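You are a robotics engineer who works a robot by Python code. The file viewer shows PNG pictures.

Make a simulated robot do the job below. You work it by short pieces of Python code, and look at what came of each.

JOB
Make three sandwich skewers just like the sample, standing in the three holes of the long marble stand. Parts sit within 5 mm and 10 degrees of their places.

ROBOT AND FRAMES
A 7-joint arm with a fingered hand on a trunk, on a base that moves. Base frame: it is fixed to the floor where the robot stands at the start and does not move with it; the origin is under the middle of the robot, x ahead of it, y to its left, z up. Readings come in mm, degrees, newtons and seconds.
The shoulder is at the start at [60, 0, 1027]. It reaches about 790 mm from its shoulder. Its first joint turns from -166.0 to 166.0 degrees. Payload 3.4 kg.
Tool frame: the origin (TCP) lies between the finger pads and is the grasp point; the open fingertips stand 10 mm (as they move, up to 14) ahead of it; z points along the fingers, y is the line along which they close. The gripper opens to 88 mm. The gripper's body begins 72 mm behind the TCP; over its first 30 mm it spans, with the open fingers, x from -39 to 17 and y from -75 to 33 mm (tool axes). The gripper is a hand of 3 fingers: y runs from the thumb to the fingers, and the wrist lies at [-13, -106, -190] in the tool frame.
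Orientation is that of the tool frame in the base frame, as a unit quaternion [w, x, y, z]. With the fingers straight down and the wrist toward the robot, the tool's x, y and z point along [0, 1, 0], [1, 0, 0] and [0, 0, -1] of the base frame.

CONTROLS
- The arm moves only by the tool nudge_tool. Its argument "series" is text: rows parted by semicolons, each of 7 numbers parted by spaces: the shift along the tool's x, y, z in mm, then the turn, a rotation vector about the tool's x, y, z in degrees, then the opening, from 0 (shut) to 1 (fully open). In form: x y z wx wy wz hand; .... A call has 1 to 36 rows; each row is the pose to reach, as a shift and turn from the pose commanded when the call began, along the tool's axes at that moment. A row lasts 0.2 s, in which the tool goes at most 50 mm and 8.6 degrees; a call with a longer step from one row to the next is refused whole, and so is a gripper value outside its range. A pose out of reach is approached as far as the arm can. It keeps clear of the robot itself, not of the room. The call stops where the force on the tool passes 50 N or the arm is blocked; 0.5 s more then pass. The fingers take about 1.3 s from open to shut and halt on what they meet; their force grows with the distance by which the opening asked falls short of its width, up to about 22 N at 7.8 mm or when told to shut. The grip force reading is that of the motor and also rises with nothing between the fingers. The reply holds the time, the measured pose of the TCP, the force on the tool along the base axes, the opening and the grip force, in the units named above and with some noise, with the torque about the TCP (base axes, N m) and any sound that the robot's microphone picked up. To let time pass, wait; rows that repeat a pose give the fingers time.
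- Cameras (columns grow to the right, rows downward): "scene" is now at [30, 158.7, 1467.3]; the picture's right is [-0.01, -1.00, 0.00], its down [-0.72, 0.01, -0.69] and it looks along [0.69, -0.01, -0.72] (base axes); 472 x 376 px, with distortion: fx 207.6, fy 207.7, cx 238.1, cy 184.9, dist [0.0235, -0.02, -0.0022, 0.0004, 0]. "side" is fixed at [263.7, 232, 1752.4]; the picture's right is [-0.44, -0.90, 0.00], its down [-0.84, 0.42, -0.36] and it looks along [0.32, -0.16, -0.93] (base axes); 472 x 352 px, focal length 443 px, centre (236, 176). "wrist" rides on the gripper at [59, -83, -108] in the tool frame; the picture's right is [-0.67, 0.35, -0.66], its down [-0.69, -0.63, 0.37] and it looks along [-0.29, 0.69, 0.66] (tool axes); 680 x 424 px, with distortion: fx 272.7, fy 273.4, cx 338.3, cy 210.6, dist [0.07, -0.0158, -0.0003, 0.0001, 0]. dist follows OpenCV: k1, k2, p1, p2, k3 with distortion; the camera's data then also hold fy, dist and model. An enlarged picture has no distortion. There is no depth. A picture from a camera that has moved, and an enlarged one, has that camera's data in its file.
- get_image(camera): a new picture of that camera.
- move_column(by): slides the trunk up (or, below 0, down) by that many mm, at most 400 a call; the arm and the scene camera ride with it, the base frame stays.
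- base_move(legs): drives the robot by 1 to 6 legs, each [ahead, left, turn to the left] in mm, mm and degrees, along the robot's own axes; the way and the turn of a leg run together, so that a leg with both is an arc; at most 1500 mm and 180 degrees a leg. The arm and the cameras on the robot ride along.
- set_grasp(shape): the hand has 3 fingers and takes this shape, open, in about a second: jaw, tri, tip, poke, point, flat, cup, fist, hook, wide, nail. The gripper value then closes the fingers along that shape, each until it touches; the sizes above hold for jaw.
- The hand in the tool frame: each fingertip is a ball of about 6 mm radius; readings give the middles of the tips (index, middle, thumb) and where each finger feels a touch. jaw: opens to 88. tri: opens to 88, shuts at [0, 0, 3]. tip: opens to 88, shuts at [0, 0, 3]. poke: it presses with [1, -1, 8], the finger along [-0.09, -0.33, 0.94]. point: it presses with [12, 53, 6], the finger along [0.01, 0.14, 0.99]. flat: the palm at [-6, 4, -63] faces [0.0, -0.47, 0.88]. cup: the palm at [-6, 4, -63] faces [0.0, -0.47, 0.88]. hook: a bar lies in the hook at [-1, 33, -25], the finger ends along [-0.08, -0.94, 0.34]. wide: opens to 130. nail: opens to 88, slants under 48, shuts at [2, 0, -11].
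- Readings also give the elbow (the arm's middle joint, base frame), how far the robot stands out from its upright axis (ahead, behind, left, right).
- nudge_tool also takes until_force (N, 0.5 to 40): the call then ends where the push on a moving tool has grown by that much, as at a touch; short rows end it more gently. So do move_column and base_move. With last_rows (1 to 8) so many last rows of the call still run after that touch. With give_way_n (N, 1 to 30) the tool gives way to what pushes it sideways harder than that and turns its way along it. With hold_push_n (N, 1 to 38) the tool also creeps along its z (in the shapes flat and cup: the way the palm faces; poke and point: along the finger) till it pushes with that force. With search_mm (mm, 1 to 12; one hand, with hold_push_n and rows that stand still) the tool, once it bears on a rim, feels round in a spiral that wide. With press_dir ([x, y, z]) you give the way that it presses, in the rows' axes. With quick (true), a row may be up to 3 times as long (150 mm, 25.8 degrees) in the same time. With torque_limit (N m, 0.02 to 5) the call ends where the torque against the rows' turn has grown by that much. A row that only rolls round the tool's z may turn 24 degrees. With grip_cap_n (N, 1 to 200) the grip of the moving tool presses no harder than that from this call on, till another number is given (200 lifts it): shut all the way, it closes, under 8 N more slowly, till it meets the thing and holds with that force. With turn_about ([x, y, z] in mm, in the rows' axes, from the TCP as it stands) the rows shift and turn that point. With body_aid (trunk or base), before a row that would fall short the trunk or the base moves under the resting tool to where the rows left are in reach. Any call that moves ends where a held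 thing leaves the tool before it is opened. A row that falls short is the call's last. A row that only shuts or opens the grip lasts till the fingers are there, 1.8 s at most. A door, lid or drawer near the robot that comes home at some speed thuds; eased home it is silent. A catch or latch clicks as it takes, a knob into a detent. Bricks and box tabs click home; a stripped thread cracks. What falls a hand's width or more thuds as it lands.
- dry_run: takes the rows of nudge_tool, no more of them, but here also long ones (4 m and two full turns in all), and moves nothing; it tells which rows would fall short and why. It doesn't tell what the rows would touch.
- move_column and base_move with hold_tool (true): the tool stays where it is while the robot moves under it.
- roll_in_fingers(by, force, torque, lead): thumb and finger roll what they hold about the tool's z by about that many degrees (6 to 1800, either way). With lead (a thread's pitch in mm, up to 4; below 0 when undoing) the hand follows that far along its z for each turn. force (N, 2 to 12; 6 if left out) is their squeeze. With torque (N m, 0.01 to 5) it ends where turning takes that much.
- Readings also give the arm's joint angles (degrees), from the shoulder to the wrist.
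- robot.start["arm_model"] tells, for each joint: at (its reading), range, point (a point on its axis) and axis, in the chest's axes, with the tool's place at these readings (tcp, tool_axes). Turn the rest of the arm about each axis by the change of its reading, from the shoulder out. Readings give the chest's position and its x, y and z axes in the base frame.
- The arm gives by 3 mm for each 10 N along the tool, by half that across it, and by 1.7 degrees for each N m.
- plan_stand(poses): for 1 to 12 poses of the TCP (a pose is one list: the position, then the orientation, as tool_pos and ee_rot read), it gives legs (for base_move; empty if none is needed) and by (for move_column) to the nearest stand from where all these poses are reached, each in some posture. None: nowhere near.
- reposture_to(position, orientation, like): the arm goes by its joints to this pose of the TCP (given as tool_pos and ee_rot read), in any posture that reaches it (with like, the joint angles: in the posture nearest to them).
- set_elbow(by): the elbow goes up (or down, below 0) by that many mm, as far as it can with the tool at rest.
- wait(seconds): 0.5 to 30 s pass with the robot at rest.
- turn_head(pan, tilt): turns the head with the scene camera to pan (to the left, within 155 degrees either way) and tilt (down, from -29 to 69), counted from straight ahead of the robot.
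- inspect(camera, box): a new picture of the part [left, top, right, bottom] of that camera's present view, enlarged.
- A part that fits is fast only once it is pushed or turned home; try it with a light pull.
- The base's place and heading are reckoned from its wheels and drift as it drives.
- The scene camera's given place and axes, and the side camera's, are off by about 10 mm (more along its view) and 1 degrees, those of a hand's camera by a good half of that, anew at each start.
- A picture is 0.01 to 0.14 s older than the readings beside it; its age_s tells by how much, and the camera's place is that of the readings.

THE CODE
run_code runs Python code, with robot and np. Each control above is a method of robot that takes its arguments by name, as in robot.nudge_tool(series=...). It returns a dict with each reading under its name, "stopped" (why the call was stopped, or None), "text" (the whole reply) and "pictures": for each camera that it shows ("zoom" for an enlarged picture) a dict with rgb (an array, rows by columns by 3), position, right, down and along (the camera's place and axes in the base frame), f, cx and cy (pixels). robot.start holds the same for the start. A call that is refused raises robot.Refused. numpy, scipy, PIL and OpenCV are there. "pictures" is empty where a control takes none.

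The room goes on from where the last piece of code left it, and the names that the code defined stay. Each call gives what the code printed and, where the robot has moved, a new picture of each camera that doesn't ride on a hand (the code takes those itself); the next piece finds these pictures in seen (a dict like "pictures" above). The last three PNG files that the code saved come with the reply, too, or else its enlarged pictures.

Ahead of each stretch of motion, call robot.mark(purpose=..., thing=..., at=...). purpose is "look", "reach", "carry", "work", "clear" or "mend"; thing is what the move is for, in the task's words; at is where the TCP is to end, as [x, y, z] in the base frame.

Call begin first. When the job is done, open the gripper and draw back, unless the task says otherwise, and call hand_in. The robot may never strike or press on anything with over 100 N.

Request:
begin()

```text
The code runs in /workdir/runs/start0.
time_s: 0.0
tool_pos: [352.8, 433.0, 1081.8]
ee_rot: [0.001, 0.706, 0.708, 0.0]
wrist_force: [-0.1, -0.3, 0.1]
moment: [-0.02, -0.01, 0.01]
width: 87.4
gripper_force: 0.0
shape: jaw
fingertips: [[5.0, 49.7, 1.7], [-8.5, 50.2, 2.6], [-0.8, -49.8, 1.4]]
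joint angles: [74.1, -49.5, 97.8, 64.2, 26.0, 72.7, 42.0]
elbow: [38.6, 201.7, 1190.7]
trunk travel left (down, up): [-500.0, 90.0]
robot x, y, heading: [4.3, -1.2, 0.1]
stands out: [418.0, 253.0, 510.0, 274.0]
chest position: [-0.6, 2.2, 1026.0]
chest axes: [[1.0, 0.0, 0.0007], [0.0, 1.0, -0.0014], [-0.0007, 0.0014, 1.0]]
head pan, tilt: [-0.8, 46.0]
at 0 s; pictures: scene, side
```

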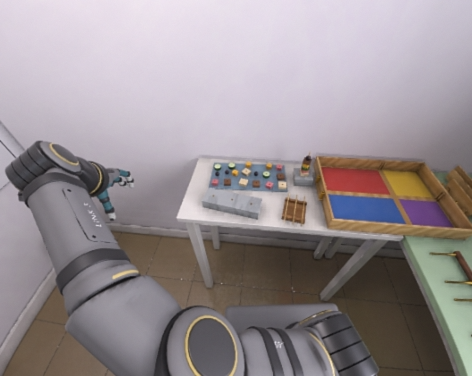

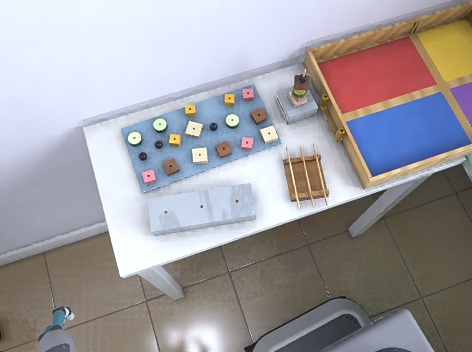

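```python
import numpy as np, cv2
from PIL import Image
print({k:v for k,v in robot.start.items() if k not in('pictures','text')})
for k,p in robot.start['pictures'].items():
    print(k,{a:b for a,b in p.items() if a!='rgb'})
r=robot.inspect(camera='side',box=[110,70,290,200]); z1=r['pictures']['zoom']; print({a:b for a,b in z1.items() if a!='rgb'},z1['rgb'].shape)
r=robot.inspect(camera='side',box=[265,55,335,130]); z2=r['pictures']['zoom']
r=robot.inspect(camera='scene',box=[285,145,325,192]); z3=r['pictures']['zoom']
```

```text
{'stopped': None, 'time_s': 0.0, 'tool_pos': [352.8, 433.0, 1081.8], 'ee_rot': [0.001, 0.706, 0.708, 0.0], 'wrist_force': [-0.1, -0.3, 0.1], 'moment': [-0.02, -0.01, 0.01], 'width': 87.4, 'gripper_force': 0.0, 'shape': 'jaw', 'fingertips': [[5.0, 49.7, 1.7], [-8.5, 50.2, 2.6], [-0.8, -49.8, 1.4]], 'joint angles': [74.1, -49.5, 97.8, 64.2, 26.0, 72.7, 42.0], 'elbow': [38.6, 201.7, 1190.7], 'trunk travel left (down, up)': [-500.0, 90.0], 'robot x, y, heading': [4.3, -1.2, 0.1], 'stands out': [418.0, 253.0, 510.0, 274.0], 'chest position': [-0.6, 2.2, 1026.0], 'chest axes': [[1.0, 0.0, 0.0007], [0.0, 1.0, -0.0014], [-0.0007, 0.0014, 1.0]], 'head pan, tilt': [-0.8, 46.0], 'arm_model': {'at': [74.07, -49.54, 97.75, 64.17, 25.99, 72.69, 41.99], 'range': [[-164.0, 164.0], [-84.0, 118.0], [-147.0, 147.0], [2.0, 147.0], [-164.0, 164.0], [-115.0, 115.0], [-172.0, 172.0]], 'point': [[60.6, -1.2, -153.2], [60.7, -1.4, 0.3], [44.4, 55.6, 51.1], [38.3, 201.0, 166.0], [92.0, 281.8, 206.6], [249.4, 416.8, 246.9], [291.5, 416.9, 191.0]], 'axis': [[-0.0007, 0.0014, -1.0], [0.9616, 0.2744, -0.0003], [-0.2084, 0.7308, 0.65], [-0.3067, 0.5823, -0.7529], [0.7451, 0.6391, 0.1907], [-0.5352, 0.7436, -0.4007], [0.6016, 0.0026, -0.7988]], 'slides': [False, False, False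, False, False, False, False], 'tcp': [355.3, 430.0, 57.1], 'tool_axes': [[-0.0012, 1.0, 0.0023], [1.0, 0.0012, -0.0003], [-0.0003, 0.0023, -1.0]]}}
scene {'position': array([  30. ,  158.7, 1467.3]), 'right': array([-0.014 , -0.9999,  0.0014]), 'down': array([-0.7191,  0.0091, -0.6949]), 'along': array([ 0.6948, -0.0107, -0.7191]), 'f': 207.6, 'cx': 238.1, 'cy': 184.9, 'fy': 207.7, 'dist': array([ 0.0235, -0.02  , -0.0022,  0.0004,  0.    ]), 'model': 'radial', 'age_s': 0.069}
wrist {'position': array([ 269.7,  492.3, 1191.1]), 'right': array([ 0.3493, -0.6684,  0.6567]), 'down': array([-0.6276, -0.6873, -0.3657]), 'along': array([ 0.6957, -0.2845, -0.6596]), 'f': 272.7, 'cx': 338.3, 'cy': 210.6, 'fy': 273.4, 'dist': array([ 0.07  , -0.0158, -0.0003,  0.0001,  0.    ]), 'model': 'radial', 'age_s': 0.084}
side {'position': array([ 263.7,  232. , 1752.4]), 'right': array([-0.4446, -0.8957,  0.    ]), 'down': array([-0.8364,  0.4152, -0.3579]), 'along': array([ 0.3206, -0.1591, -0.9338]), 'f': 443.3, 'cx': 236.0, 'cy': 176.0, 'age_s': 0.066}
{'position': array([ 263.7,  232. , 1752.4]), 'right': array([-0.4446, -0.8957,  0.    ]), 'down': array([-0.8364,  0.4152, -0.3579]), 'along': array([ 0.3206, -0.1591, -0.9338]), 'f': 1162.4, 'cx': 330.4, 'cy': 283.5, 'age_s': 0.066} (352, 472, 3)
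at 0 s; pictures: 002_zoom.png, 003_zoom.png, 004_zoom.png
```

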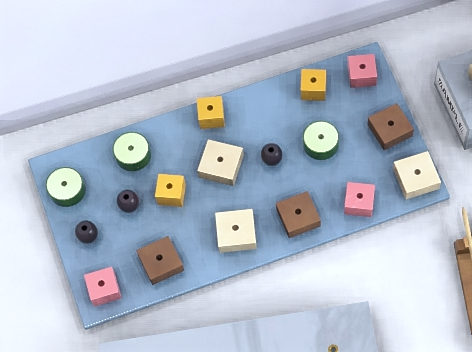

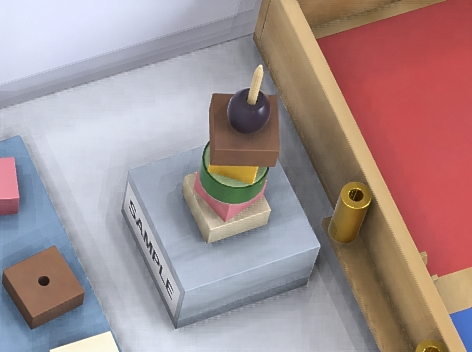

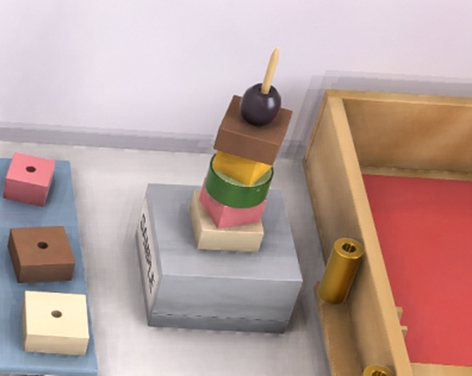

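```python
def zoom(cam,box,name=None,scale=2):
    r=robot.inspect(camera=cam,box=box); z=r['pictures']['zoom']
    if name:
        im=Image.fromarray(z['rgb']); im=im.resize((im.width*scale,im.height*scale),Image.BICUBIC); im.save(name)
    return z
zs_stand=zoom('side',[140,170,265,245],'a.png')
zs_rack=zoom('side',[265,140,345,215],'b.png')
zc_rack=zoom('scene',[270,190,320,230],'c.png')
for z in (zs_stand,zs_rack,zc_rack): print(z['f'],z['cx'],z['cy'],z['rgb'].shape)
```

```text
1673.9 362.5 57.1 (352, 472, 3)
2080.6 -87.8 169.0 (352, 472, 3)
1952.7 -298.0 -47.9 (376, 472, 3)
at 0 s; pictures: a.png, b.png, c.png
```

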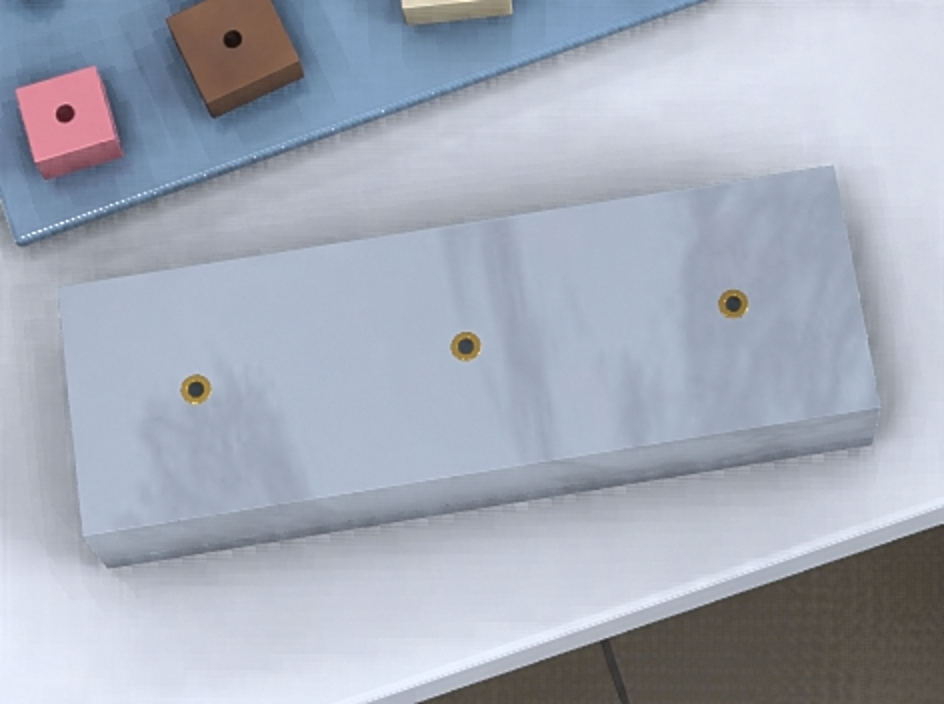

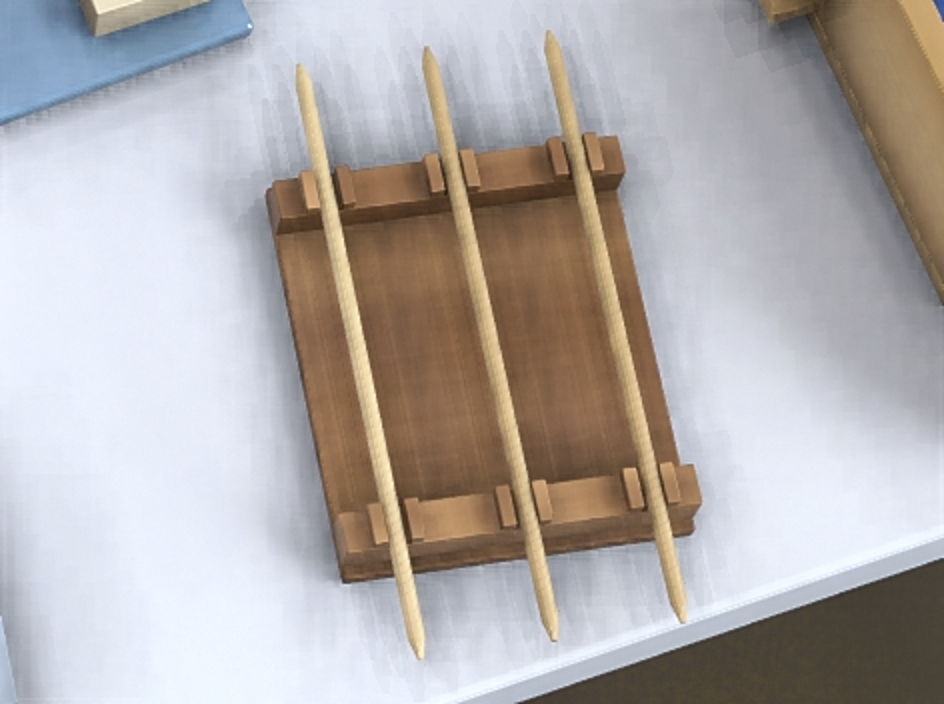

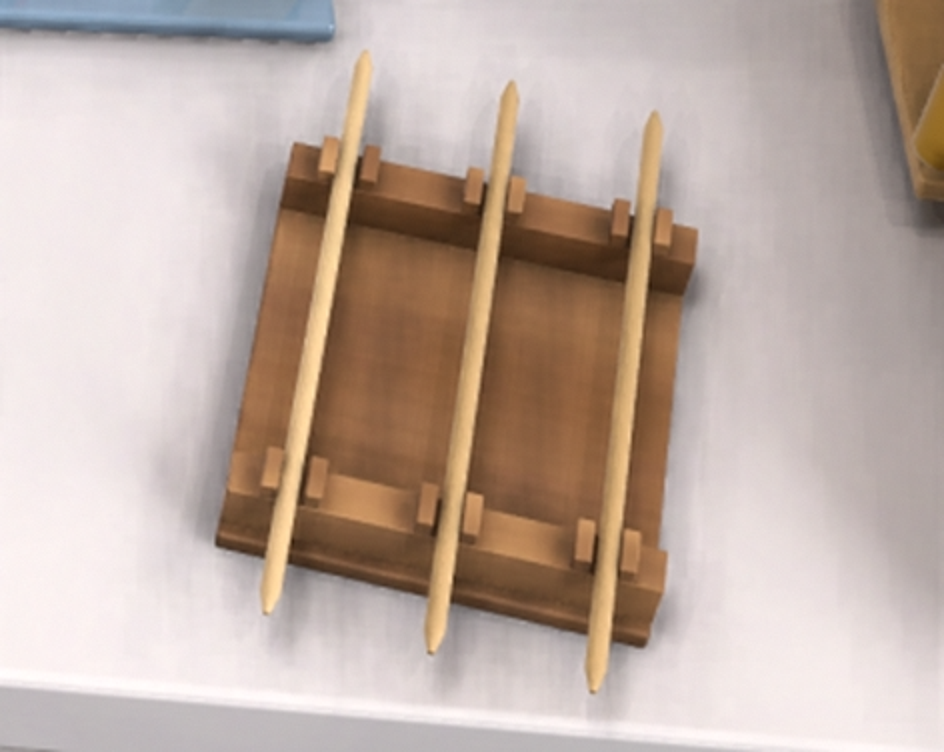

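```python
zc_stand=zoom('scene',[198,180,268,230],'a.png')
zc_board=zoom('scene',[205,150,293,200],'b.png')
zs_board=zoom('side',[115,75,285,200],'c.png')
for z in (zc_stand,zc_board,zs_board): print(z['f'],z['cx'],z['cy'],z['rgb'].shape)
```

```text
1400.9 270.5 52.4 (376, 472, 3)
1115.3 177.5 240.9 (376, 472, 3)
1230.8 336.0 282.9 (352, 472, 3)
at 0 s; pictures: a.png, b.png, c.png
```

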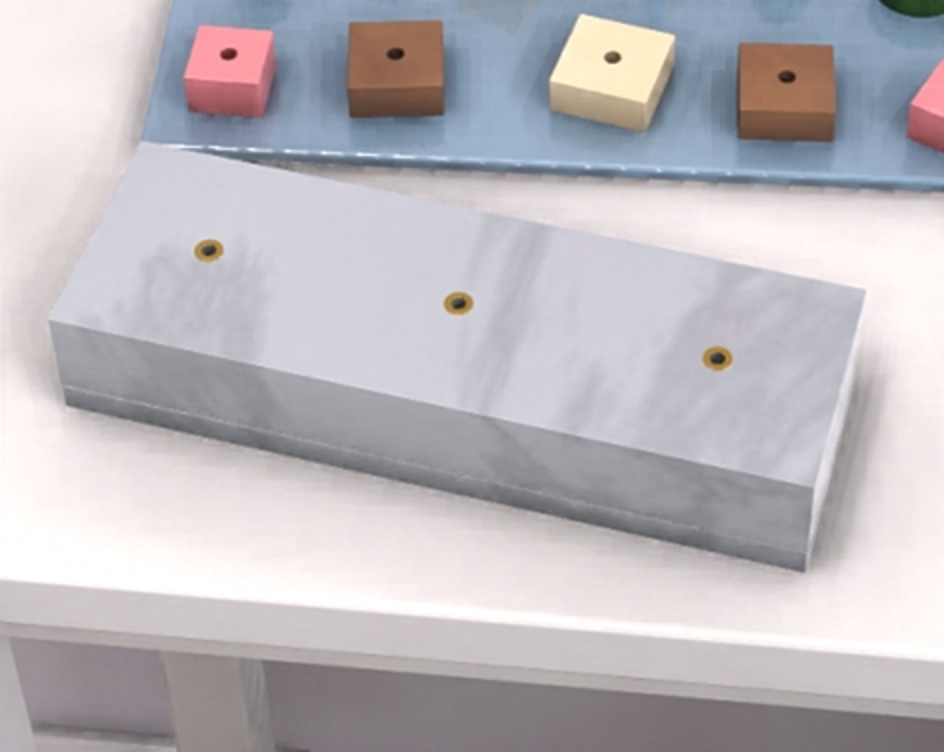

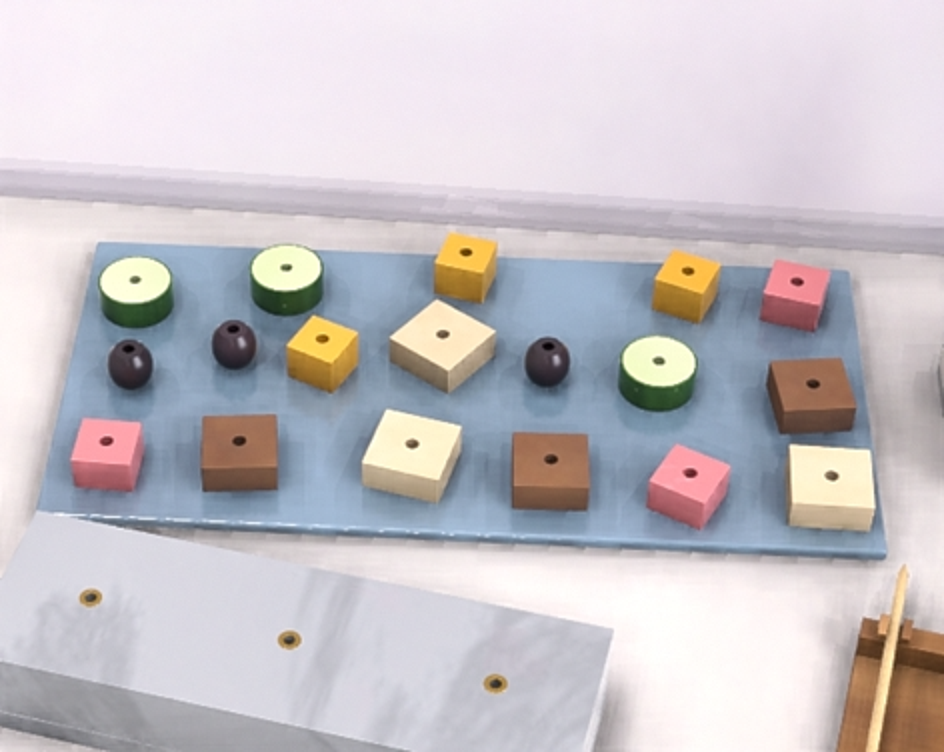

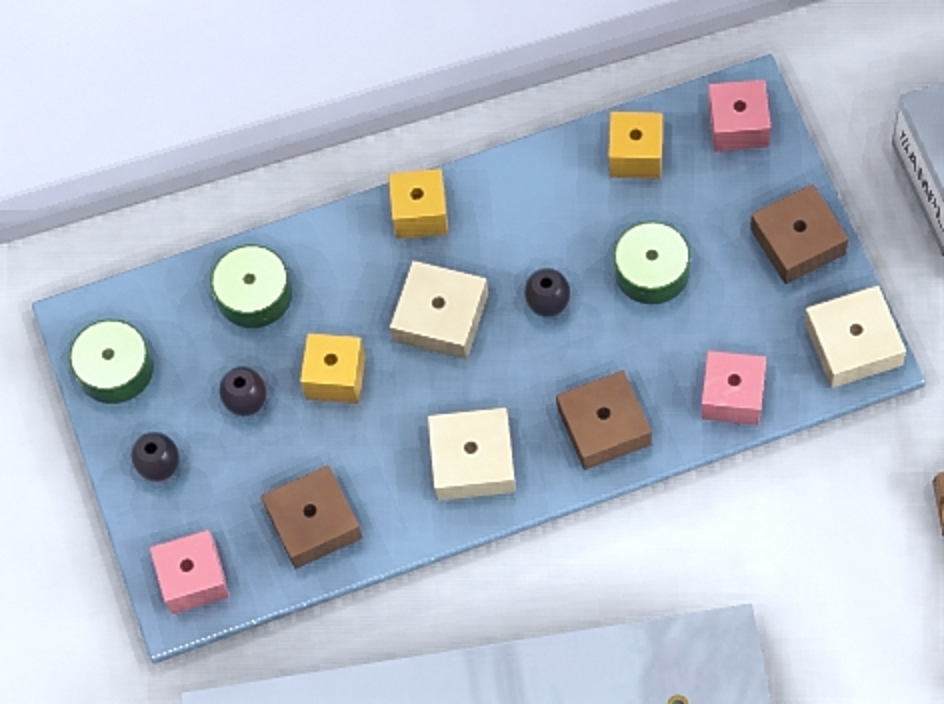

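```python
zc_samp=zoom('scene',[290,148,322,190],'a.png')
zs_samp=zoom('side',[272,60,328,128],'b.png')
Image.fromarray(robot.start['pictures']['wrist']['rgb']).save('c.png')
for z in (zc_samp,zs_samp): print(z['f'],z['cx'],z['cy'],z['rgb'].shape)
```

```text
1865.4 -372.2 329.8 (376, 472, 3)
2294.7 -95.3 600.5 (352, 472, 3)
at 0 s; pictures: a.png, b.png, c.png
```

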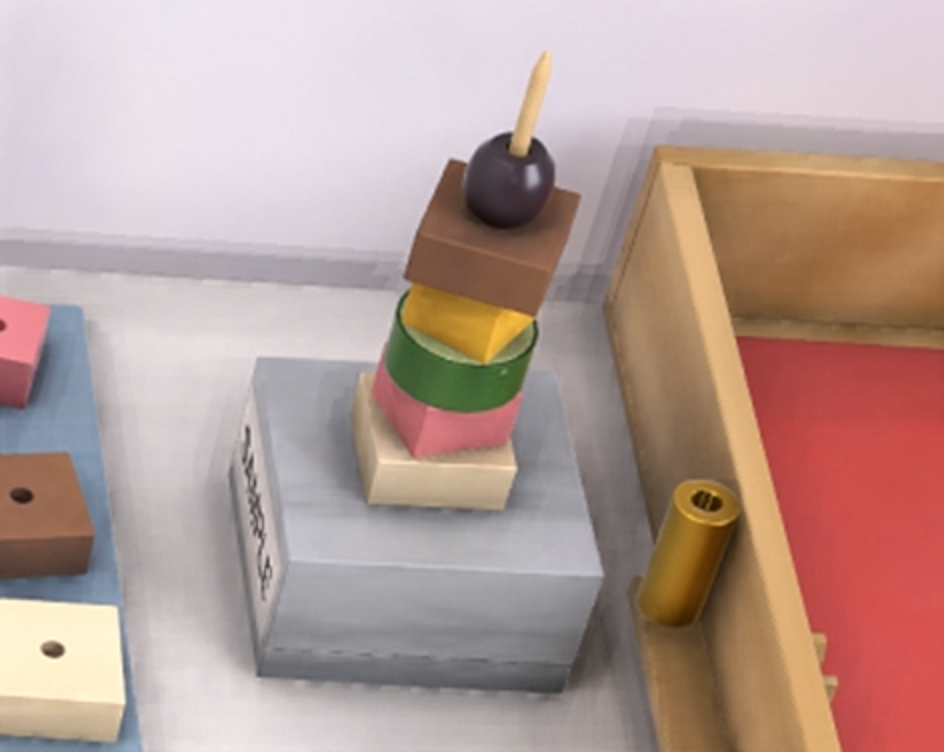

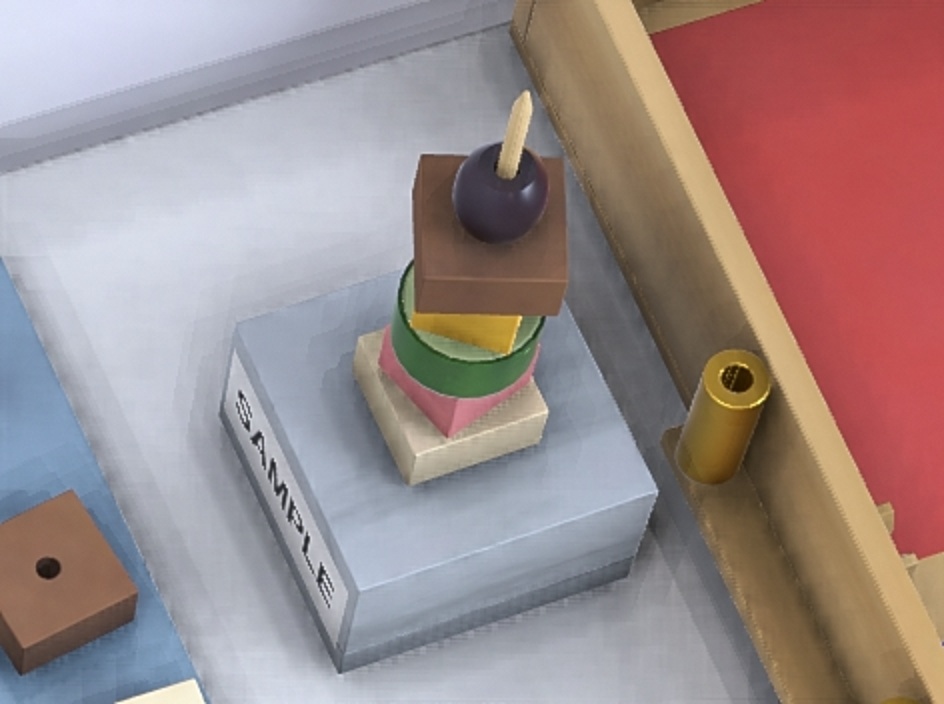

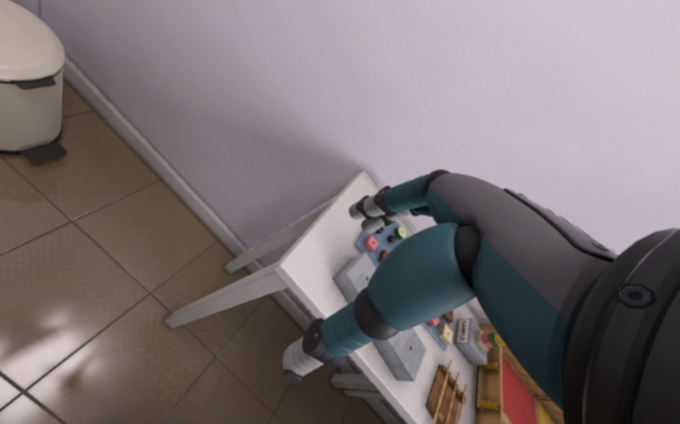

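```python
from scipy.spatial.transform import Rotation as Rot
from scipy.optimize import least_squares
np.set_printoptions(precision=2,suppress=True,linewidth=160)
def camR(p): 
    R=np.array([p['right'],p['down'],p['along']]).T
    U,_,Vt=np.linalg.svd(R); return U@Vt
def nrm(p,u,v):
    if p.get('dist') is not None and np.any(p['dist']):
        K=np.array([[p['f'],0,p['cx']],[0,p.get('fy',p['f']),p['cy']],[0,0,1.]])
        x=cv2.undistortPoints(np.array([[[u,v]]],float),K,np.array(p['dist'],float))[0,0]
        return np.array([x[0],x[1],1.])
    return np.array([(u-p['cx'])/p['f'],(v-p['cy'])/p.get('fy',p['f']),1.])
def ray(p,u,v):
    d=camR(p)@nrm(p,u,v); return np.array(p['position'],float),d/np.linalg.norm(d)
def tri(rays):
    A=np.zeros((3,3));b=np.zeros(3)
    for o,d in rays:
        M=np.eye(3)-np.outer(d,d);A+=M;b+=M@o
    X=np.linalg.solve(A,b)
    return X,[np.linalg.norm(np.cross(X-o,d)) for o,d in rays]
def proj(p,X):
    X=np.atleast_2d(X); c=(X-p['position'])@camR(p)
    x=c[:,0]/c[:,2];y=c[:,1]/c[:,2]
    if p.get('dist') is not None and np.any(p['dist']):
        k1,k2,p1,p2,k3=p['dist'];r2=x*x+y*y;f=1+k1*r2+k2*r2**2+k3*r2**3
        x,y=x*f+2*p1*x*y+p2*(r2+2*x*x),y*f+p1*(r2+2*y*y)+2*p2*x*y
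    return np.stack([p['f']*x+p['cx'],p.get('fy',p['f'])*y+p['cy']],1)
def onz(p,u,v,z):
    o,d=ray(p,u,v); return o+d*(z-o[2])/d[2]
obs={} # name: [(pic,u,v)] in 2x px
def add(n,*a): obs[n]=[(p,u/2,v/2) for p,u,v in a]
add('H0',(zs_stand,196,389.5),(zc_stand,208.5,250.5))
add('H1',(zs_stand,465.5,346.5),(zc_stand,458,303.5))
add('H2',(zs_stand,733.5,304),(zc_stand,717,358.5))
add('st_a',(zs_stand,58,287),(zc_stand,140,142))
add('st_b',(zs_stand,833,165),(zc_stand,866,290))
add('st_c',(zs_stand,879,407),(zc_stand,813,487))
add('st_d',(zs_stand,84,536),(zc_stand,49,320))
add('st_c0',(zs_stand,872,444),(zc_stand,806,572))
add('st_d0',(zs_stand,108,568),(zc_stand,66,405))
P={'cuc0':((108,354),(135.5,280)),'cuc1':((249,279),(286.5,268)),'cuc2':((652,255),(659,361.5)),
'che0':((331,359),(322,339.5)),'che1':((417,194),(466,253)),'che2':((636,134.5),(688,271.5)),
'ham0':((187,565.5),(106.5,441)),'ham1':((735,380),(690,473.5)),'ham2':((740,106),(797,282)),
'oli0':((151,448),(128.5,349)),'oli1':((240,382),(233,329)),'oli2':((546,282.5),(548,346.5)),
'brn0':((310,511),(239.5,441)),'brn1':((604,413.5),(551,459.5)),'brn2':((799.5,226.5),(813,384)),
'wht0':((471,448),(412,443.5)),'wht1':((438.5,302.5),(443,334.5)),'wht2':((856.5,330),(832,476)),
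'bd_a':((33,303),(97,242)),'bd_b':((772,55),(849,270)),'bd_c':((924,380),(886,552))}
for n,(a,b) in P.items(): add(n,(zs_board,*a),(zc_board,*b))
add('s0f',(zs_rack,301,65),(zc_rack,366,50));add('s0n',(zs_rack,421,659),(zc_rack,267,613))
add('s1f',(zs_rack,427,47),(zc_rack,512,81));add('s1n',(zs_rack,554,641),(zc_rack,432,653))
add('s2f',(zs_rack,549,31),(zc_rack,656,111));add('s2n',(zs_rack,683,623),(zc_rack,594,692))
add('rk_nl0',(zs_rack,343,583),(zc_rack,216,545));add('rk_nr0',(zs_rack,692,533),(zc_rack,646,646))
add('rk_fl',(zs_rack,273,182),(zc_rack,294,143));add('rk_fr',(zs_rack,618,136),(zc_rack,697,229))
add('sa_tip',(zs_samp,527,91),(zc_samp,546,52))
add('sa_oli',(zs_samp,508,172),(zc_samp,519,149))
add('sa_nl',(zs_samp,357,590),(zc_samp,287,561));add('sa_nr',(zs_samp,657,491),(zc_samp,602,575));add('sa_fl',(zs_samp,236,323),(zc_samp,257,358))
add('sa_nl0',(zs_samp,343,672),(zc_samp,258,675));add('sa_nr0',(zs_samp,627,575),(zc_samp,563,691))
add('sa_brn_nl',(zs_samp,420,277),(zc_samp,416,234));add('sa_brn_nr',(zs_samp,568,282),(zc_samp,553,270));add('sa_brn_fl',(zs_samp,421,155),(zc_samp,450,159));add('sa_brn_fr',(zs_samp,563,158),(zc_samp,581,196))
add('sa_wht_nl',(zs_samp,413,456),(zc_samp,375,459));add('sa_wht_nr',(zs_samp,548,411),(zc_samp,517,466));add('sa_wht_fl',(zs_samp,359,337),(zc_samp,360,374))
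add('sa_ham_n',(zs_samp,450,435),(zc_samp,415,457));add('sa_che_n',(zs_samp,511,353),(zc_samp,485,362))
X0={}
for n,o in obs.items():
    X,e=tri([ray(*a) for a in o]); X0[n]=X; print(n,X,np.round(e[0],1))
```

```text
H0 [563.75 246.98 855.37] 0.5
H1 [541.06 174.69 857.55] 0.5
H2 [518.19 102.66 860.1 ] 0.4
st_a [609.35 270.46 853.13] 0.1
st_b [542.74  58.92 859.77] 0.4
st_c [473.41  79.92 861.03] 0.6
st_d [539.62 290.78 853.71] 0.6
st_c0 [474.1   79.41 820.57] 1.1
st_d0 [540.09 290.82 814.1 ] 0.7
cuc0 [768.33 242.77 830.7 ] 0.2
cuc1 [773.55 177.03 832.4 ] 0.3
cuc2 [706.08  22.1  837.71] 0.3
che0 [721.75 161.59 837.34] 0.4
che1 [775.88  98.49 838.22] 0.6
che2 [759.17   3.82 841.  ] 0.7
ham0 [664.91 248.83 834.98] 0.2
ham1 [637.82  17.82 841.22] 0.2
ham2 [752.18 -42.17 840.61] 0.7
oli0 [718.28 242.69 835.99] 0.1
oli1 [728.8  199.08 837.28] 0.3
oli2 [712.74  67.82 840.54] 0.3
brn0 [664.99 195.51 834.23] 0.2
brn1 [649.59  71.44 837.73] 0.0
brn2 [689.75 -38.9  839.61] 0.2
wht0 [660.17 126.25 836.8 ] 0.0
wht1 [727.09 110.75 834.7 ] 0.2
wht2 [635.95 -37.5  840.98] 0.0
bd_a [813.45 263.2  814.82] 0.8
bd_b [776.77 -70.9  825.97] 0.6
bd_c [609.32 -56.42 825.76] 0.1
s0f [588.46 -57.08 841.44] 0.1
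s0n [446.12 -11.11 840.63] 0.8
s1f [579.12 -86.57 841.52] 0.0
s1n [436.13 -40.22 841.69] 0.9
s2f [ 569.42 -114.78  842.49] 0.1
s2n [426.52 -68.36 842.83] 0.9
rk_nl0 [473.93  -8.53 822.89] 0.7
rk_nr0 [447.65 -87.11 825.59] 0.8
rk_fl [566.04 -38.04 837.13] 0.3
rk_fr [ 538.65 -116.37  840.75] 0.1
sa_tip [ 674.84 -128.83  983.91] 1.5
sa_oli [ 673.07 -128.15  958.98] 0.9
sa_nl [644.89 -90.7  860.82] 0.5
sa_nr [ 635.47 -160.49  864.66] 0.4
sa_fl [716.38 -98.64 860.5 ] 1.0
sa_nl0 [643.73 -91.05 823.8 ] 0.6
sa_nr0 [ 636.16 -161.3   825.11] 0.0
sa_brn_nl [ 670.04 -109.4   937.67] 0.7
sa_brn_nr [ 654.22 -135.08  940.27] 0.5
sa_brn_fl [ 695.06 -123.01  938.9 ] 1.1
sa_brn_fr [ 681.21 -149.07  939.11] 1.0
sa_wht_nl [ 661.01 -111.19  877.9 ] 0.6
sa_wht_nr [ 657.41 -142.97  878.62] 0.4
sa_wht_fl [ 693.76 -115.85  875.15] 0.9
sa_ham_n [ 662.28 -121.07  877.27] 0.7
sa_che_n [ 659.37 -129.27  909.14] 0.9
at 0 s; pictures: none, as the robot has not moved
```

```python
zs_all=zoom('side',[0,0,472,352],'a.png')
zc_all=zoom('scene',[150,120,472,376],'b.png')
zs_hand=zoom('side',[20,280,120,352],'c.png')
def adj(p,d):
    q=dict(p); R=Rot.from_rotvec(np.radians(d[3:6])).as_matrix()@camR(p)
    q['position']=np.array(p['position'])+d[:3]; q['right'],q['down'],q['along']=R.T; return q
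def isside(p): return abs(p['position'][2]-1752.4)<1
groups=[['H0','H1','H2','st_a','st_b','st_c','st_d','sa_nl','sa_nr','sa_fl'],['st_c0','st_d0','sa_nl0','sa_nr0','rk_nl0','rk_nr0'],['bd_a','bd_b','bd_c'],
 ['s0f','s0n','s1f','s1n','s2f','s2n'],['rk_fl','rk_fr'],['sa_brn_nl','sa_brn_nr','sa_brn_fl','sa_brn_fr'],['sa_wht_nl','sa_wht_nr','sa_wht_fl']]+[[k+str(i) for i in range(3)] for k in('cuc','che','ham','oli','brn','wht')]
names=list(obs)
def res(x):
    ds,dc=x[:6],x[6:12]; X=dict(zip(names,x[12:].reshape(-1,3))); r=[ds[:3]/8,ds[3:]/.7,dc[:3]/8,dc[3:]/.7]
    for n in names:
        for p,u,v in obs[n]:
            s=0.5 if (n[:2] in('st','sa','rk','bd')) else 0.3
            r.append((proj(adj(p,ds if isside(p) else dc),X[n])[0]-[u,v])/s)
    for g in groups:
        z=np.array([X[n][2] for n in g]); r.append((z-z.mean())/0.1)
    return np.concatenate(r)
x0=np.concatenate([np.zeros(12)]+[X0[n] for n in names])
s=least_squares(res,x0,loss='soft_l1',max_nfev=15); print(s.x[:12],s.cost)
X1=dict(zip(names,s.x[12:].reshape(-1,3))); ds,dc=s.x[:6],s.x[6:12]
for n in names: print(n,X1[n])
```

```text
[ 0.68 -2.14 -0.86  0.18 -0.02 -0.1  -0.26  5.69  1.73  0.17 -0.03 -0.64] 80.10354402870932
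H0 [563.07 247.66 859.66]
H1 [541.03 175.77 859.67]
H2 [518.98 103.89 859.67]
st_a [607.38 270.54 859.63]
st_b [543.16  59.88 859.65]
st_c [474.49  81.26 859.66]
st_d [538.5  291.23 859.64]
st_c0 [474.15  81.05 821.37]
st_d0 [538.43 291.23 821.5 ]
cuc0 [766.39 242.28 835.59]
cuc1 [772.42 176.76 835.6 ]
cuc2 [707.48  21.65 835.61]
che0 [720.97 161.64 840.07]
che1 [775.18  98.26 840.06]
che2 [759.89   3.23 840.07]
ham0 [663.43 248.9  839.94]
ham1 [638.68  18.02 839.96]
ham2 [752.35 -42.69 839.94]
oli0 [716.88 242.47 840.44]
oli1 [727.95 198.99 840.45]
oli2 [713.27  67.74 840.45]
brn0 [663.71 195.85 838.3 ]
brn1 [649.7   71.89 838.32]
brn2 [690.32 -39.19 838.31]
wht0 [659.99 126.71 838.41]
wht1 [725.33 111.   838.38]
wht2 [637.25 -37.85 838.41]
bd_a [809.75 262.11 822.48]
bd_b [778.59 -72.38 822.5 ]
bd_c [610.73 -56.78 822.5 ]
s0f [589.23 -57.01 839.26]
s0n [446.49  -9.81 839.21]
s1f [579.68 -86.55 839.23]
s1n [436.64 -39.32 839.23]
s2f [ 570.26 -115.16  839.25]
s2n [427.23 -67.85 839.24]
rk_nl0 [474.3   -7.34 821.64]
rk_nr0 [448.5  -86.89 821.51]
rk_fl [565.82 -37.28 836.84]
rk_fr [ 539.71 -116.79  836.86]
sa_tip [ 674.88 -130.23  982.51]
sa_oli [ 673.15 -129.    957.54]
sa_nl [644.99 -90.82 859.63]
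sa_nr [ 637.31 -162.33  859.66]
sa_fl [716.31 -99.17 859.63]
sa_nl0 [644.41 -91.42 821.51]
sa_nr0 [ 637.08 -162.07  821.51]
sa_brn_nl [ 669.27 -109.44  937.66]
sa_brn_nr [ 655.   -136.22  937.69]
sa_brn_fl [ 695.03 -123.85  937.66]
sa_brn_fr [ 681.13 -149.89  937.66]
sa_wht_nl [ 661.52 -111.82  875.86]
sa_wht_nr [ 658.14 -143.93  875.86]
sa_wht_fl [ 691.94 -115.32  875.85]
sa_ham_n [ 662.44 -121.57  875.59]
sa_che_n [ 659.46 -129.93  907.49]
at 0 s; pictures: a.png, b.png, c.png
```

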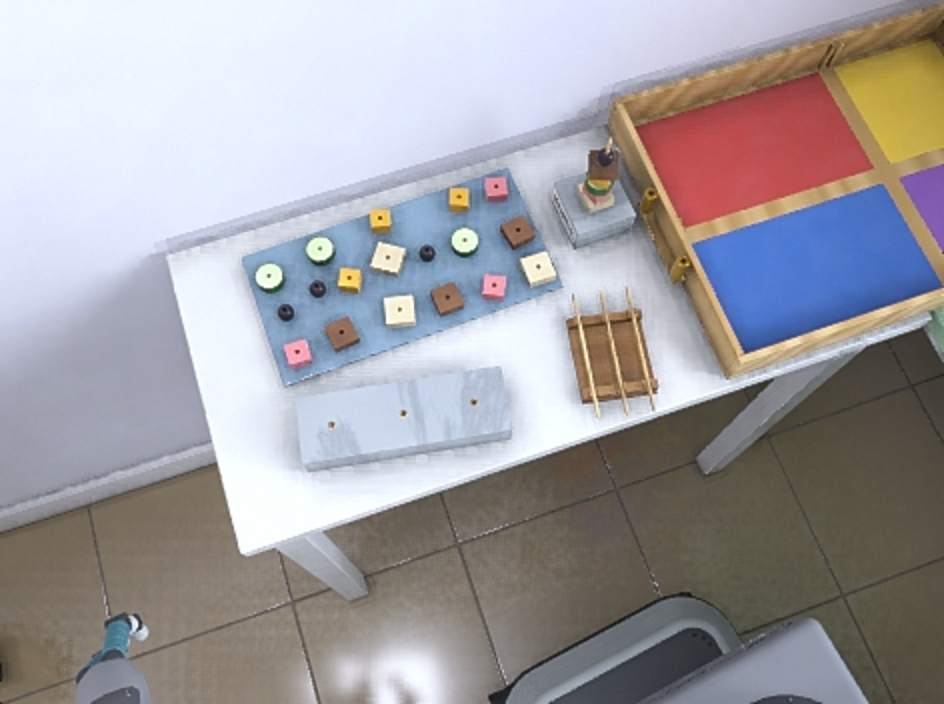

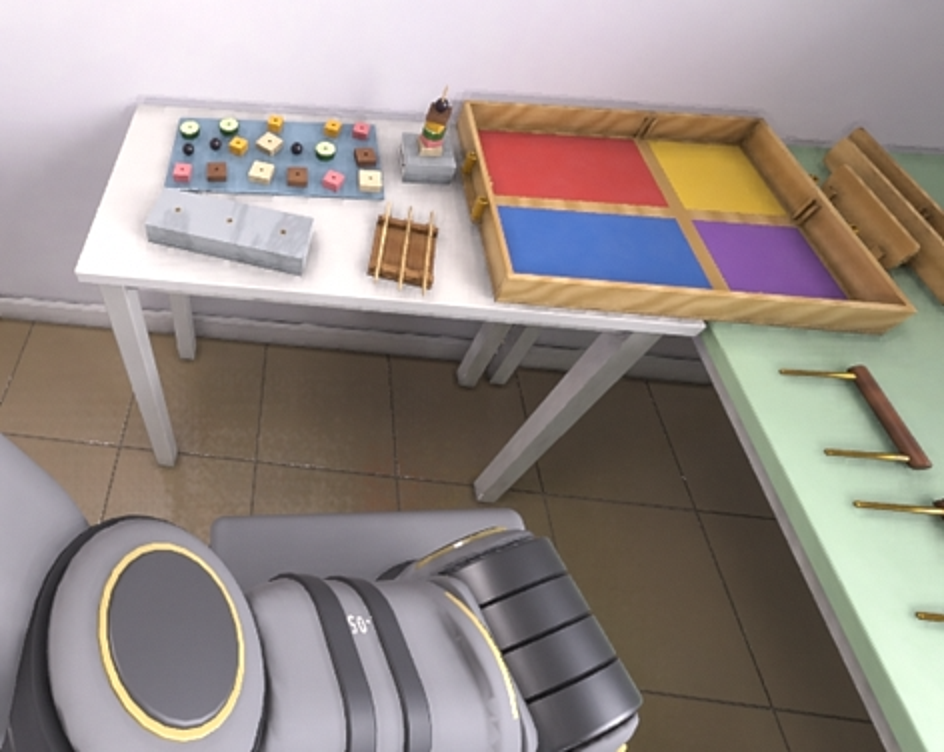

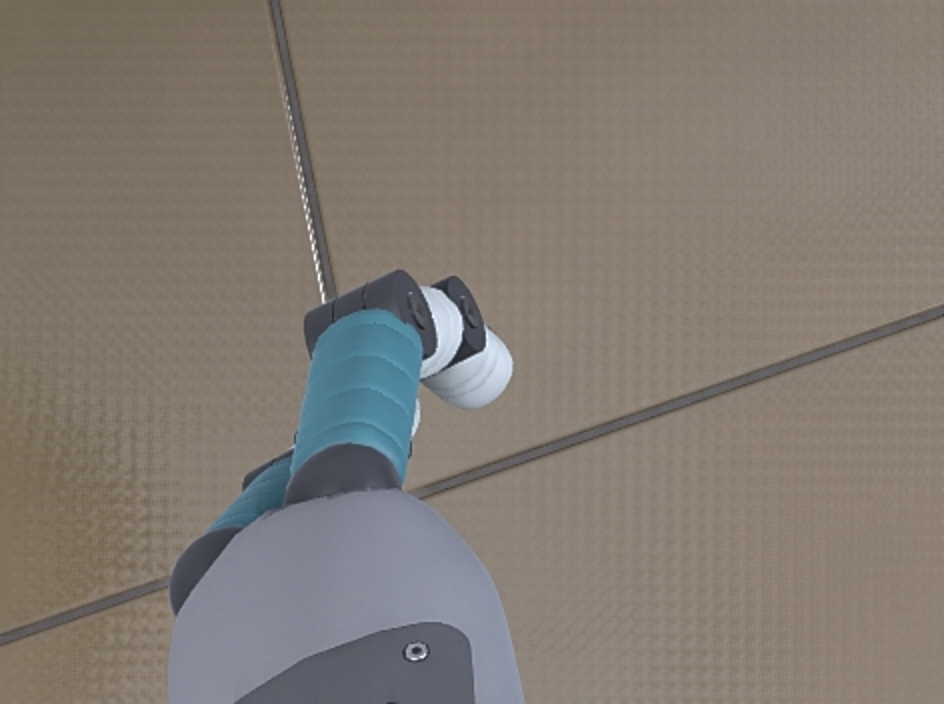

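```python
import time
def res2(x,ret=False):
    ds,dc=x[:6],x[6:12]; r=[ds[:3]/8,ds[3:]/.7,dc[:3]/8,dc[3:]/.7]; X={}
    cache={}
    for n in names:
        rs=[]
        for p,u,v in obs[n]:
            if id(p) not in cache: cache[id(p)]=adj(p,ds if isside(p) else dc)
            rs.append(ray(cache[id(p)],u,v))
        X[n],e=tri(rs); s=0.3 if (n[:2] in('st','sa','rk','bd')) else 0.15
        r.append([np.dot(rs[0][0]-rs[1][0],np.cross(rs[0][1],rs[1][1]))/np.linalg.norm(np.cross(rs[0][1],rs[1][1]))/2/s])
    for g in groups:
        z=np.array([X[n][2] for n in g]); r.append((z-z.mean())/0.8)
    return X if ret else np.concatenate(r)
s=least_squares(res2,np.zeros(12),loss='soft_l1'); print(s.x,s.cost); ds,dc=s.x[:6],s.x[6:]
X1=res2(s.x,True)
for n in names: print(n,X1[n])
S=lambda p: adj(p,ds); C=lambda p: adj(p,dc)
zt=X1['st_c0'][2]
for n,(u,v) in {'tab_nl':(243,555),'tab_fl':(166,253),'tab_n':(700,391),'tab_f':(600,126)}.items(): print(n,onz(S(zs_all),u/2,v/2,zt))
for n,(u,v) in {'legL':(352,601),'legL2':(368,592),'legR':(706,475),'legR2':(696,460),'wall':(100,505),'base1':(500,690),'base2':(660,596)}.items(): print(n,onz(S(zs_all),u/2,v/2,0),onz(S(zs_all),u/2,v/2,200))
for n,(u,v) in {'g1':(706,325),'g2':(930,735)}.items(): print(n,onz(C(zc_all),u/2,v/2,zt))
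for n,(u,v) in {'legL':(168,466),'legR':(487,502)}.items(): print(n,onz(C(zc_all),u/2,v/2,0))
```

```text
[-0.64 -1.83 -9.43  0.06  0.95  0.19  0.64  1.82  9.42  0.53  0.04 -0.13] 19.349887019481518
H0 [526.78 246.28 908.27]
H1 [506.73 179.16 908.24]
H2 [486.4  111.92 908.57]
st_a [568.21 267.95 907.39]
st_b [509.5   71.09 907.53]
st_c [445.19  90.49 908.38]
st_d [504.12 286.85 907.54]
st_c0 [444.95  90.37 871.78]
st_d0 [503.66 286.92 871.89]
cuc0 [712.42 242.28 888.91]
cuc1 [718.19 181.7  888.95]
cuc2 [659.29  37.68 888.98]
che0 [671.62 167.34 892.19]
che1 [721.64 109.03 892.38]
che2 [707.97  20.93 892.39]
ham0 [618.71 247.95 891.27]
ham1 [597.    33.28 891.03]
ham2 [702.27 -22.03 890.85]
oli0 [667.29 242.23 892.86]
oli1 [677.48 202.   893.15]
oli2 [664.82  80.28 892.73]
brn0 [619.47 198.68 889.31]
brn1 [607.05  83.41 889.29]
brn2 [645.22 -19.43 889.02]
wht0 [616.01 134.45 889.91]
wht1 [677.13 120.26 888.68]
wht2 [595.93 -18.53 889.48]
bd_a [752.33 261.02 875.86]
bd_b [724.69 -48.5  877.29]
bd_c [571.29 -36.29 874.83]
s0f [552.45 -37.26 888.78]
s0n [420.16   5.08 887.39]
s1f [544.15 -65.08 888.03]
s1n [411.12 -22.43 887.52]
s2f [535.5  -91.76 888.12]
s2n [402.4  -49.08 887.76]
rk_nl0 [445.61   7.88 871.69]
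rk_nr0 [421.89 -66.37 871.88]
rk_fl [531.47 -19.47 884.99]
rk_fr [507.   -93.51 886.08]
sa_tip [ 635.99 -105.84 1019.05]
sa_oli [ 633.81 -104.91  996.05]
sa_nl [605.23 -68.66 906.46]
sa_nr [ 597.46 -134.55  908.26]
sa_fl [670.88 -75.45 907.09]
sa_nl0 [603.28 -68.49 872.75]
sa_nr0 [ 597.18 -134.7   872.17]
sa_brn_nl [630.33 -86.99 976.8 ]
sa_brn_nr [ 616.15 -111.43  978.42]
sa_brn_fl [653.5  -99.56 978.01]
sa_brn_fr [ 641.12 -124.3   977.45]
sa_wht_nl [620.7  -88.   921.84]
sa_wht_nr [ 617.79 -117.99  921.74]
sa_wht_fl [650.74 -92.02 919.72]
sa_ham_n [621.97 -97.28 921.07]
sa_che_n [ 620.13 -105.47  950.02]
tab_nl [456.6  374.78 871.78]
tab_fl [795.79 332.93 871.78]
tab_n [ 404.68 -107.84  871.78]
tab_f [ 730.89 -171.08  871.78]
legL [479.   365.26   0.  ] [454.22 349.76 200.  ]
legL2 [480.75 331.34   0.  ] [455.77 319.73 200.  ]
legR [ 390.36 -365.3     0.  ] [ 375.75 -296.97  200.  ]
legR2 [ 425.37 -363.21    0.  ] [ 406.75 -295.12  200.  ]
wall [864.23 736.2    0.  ] [795.24 678.13 200.  ]
base1 [214.19 184.57   0.  ] [219.8 189.8 200. ]
base2 [ 228.85 -164.35    0.  ] [ 232.78 -119.08  200.  ]
g1 [ 367.21 -373.16  871.78]
g2 [  24.29 -346.38  871.78]
legL [504.69 353.1    0.  ]
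legR [ 412.94 -386.55    0.  ]
at 0 s; pictures: none, as the robot has not moved
```

```python
zw_a=zoom('wrist',[320,205,440,305],'a.png')
zw_b=zoom('wrist',[370,305,510,424],'b.png')
zc_hand=zoom('scene',[85,155,150,228],'c.png')
for z in (zw_a,zw_b,zc_hand): print(z['f'],z['cx'],z['cy'],z['rgb'].shape,z['position'])
```

```text
1165.9 163.6 23.8 (423, 680, 3) [ 269.7  492.3 1191.1]
1010.1 -25.4 -338.7 (423, 680, 3) [ 269.7  492.3 1191.1]
1073.2 856.6 153.3 (376, 472, 3) [  30.   158.7 1467.3]
at 0 s; pictures: a.png, b.png, c.png
```

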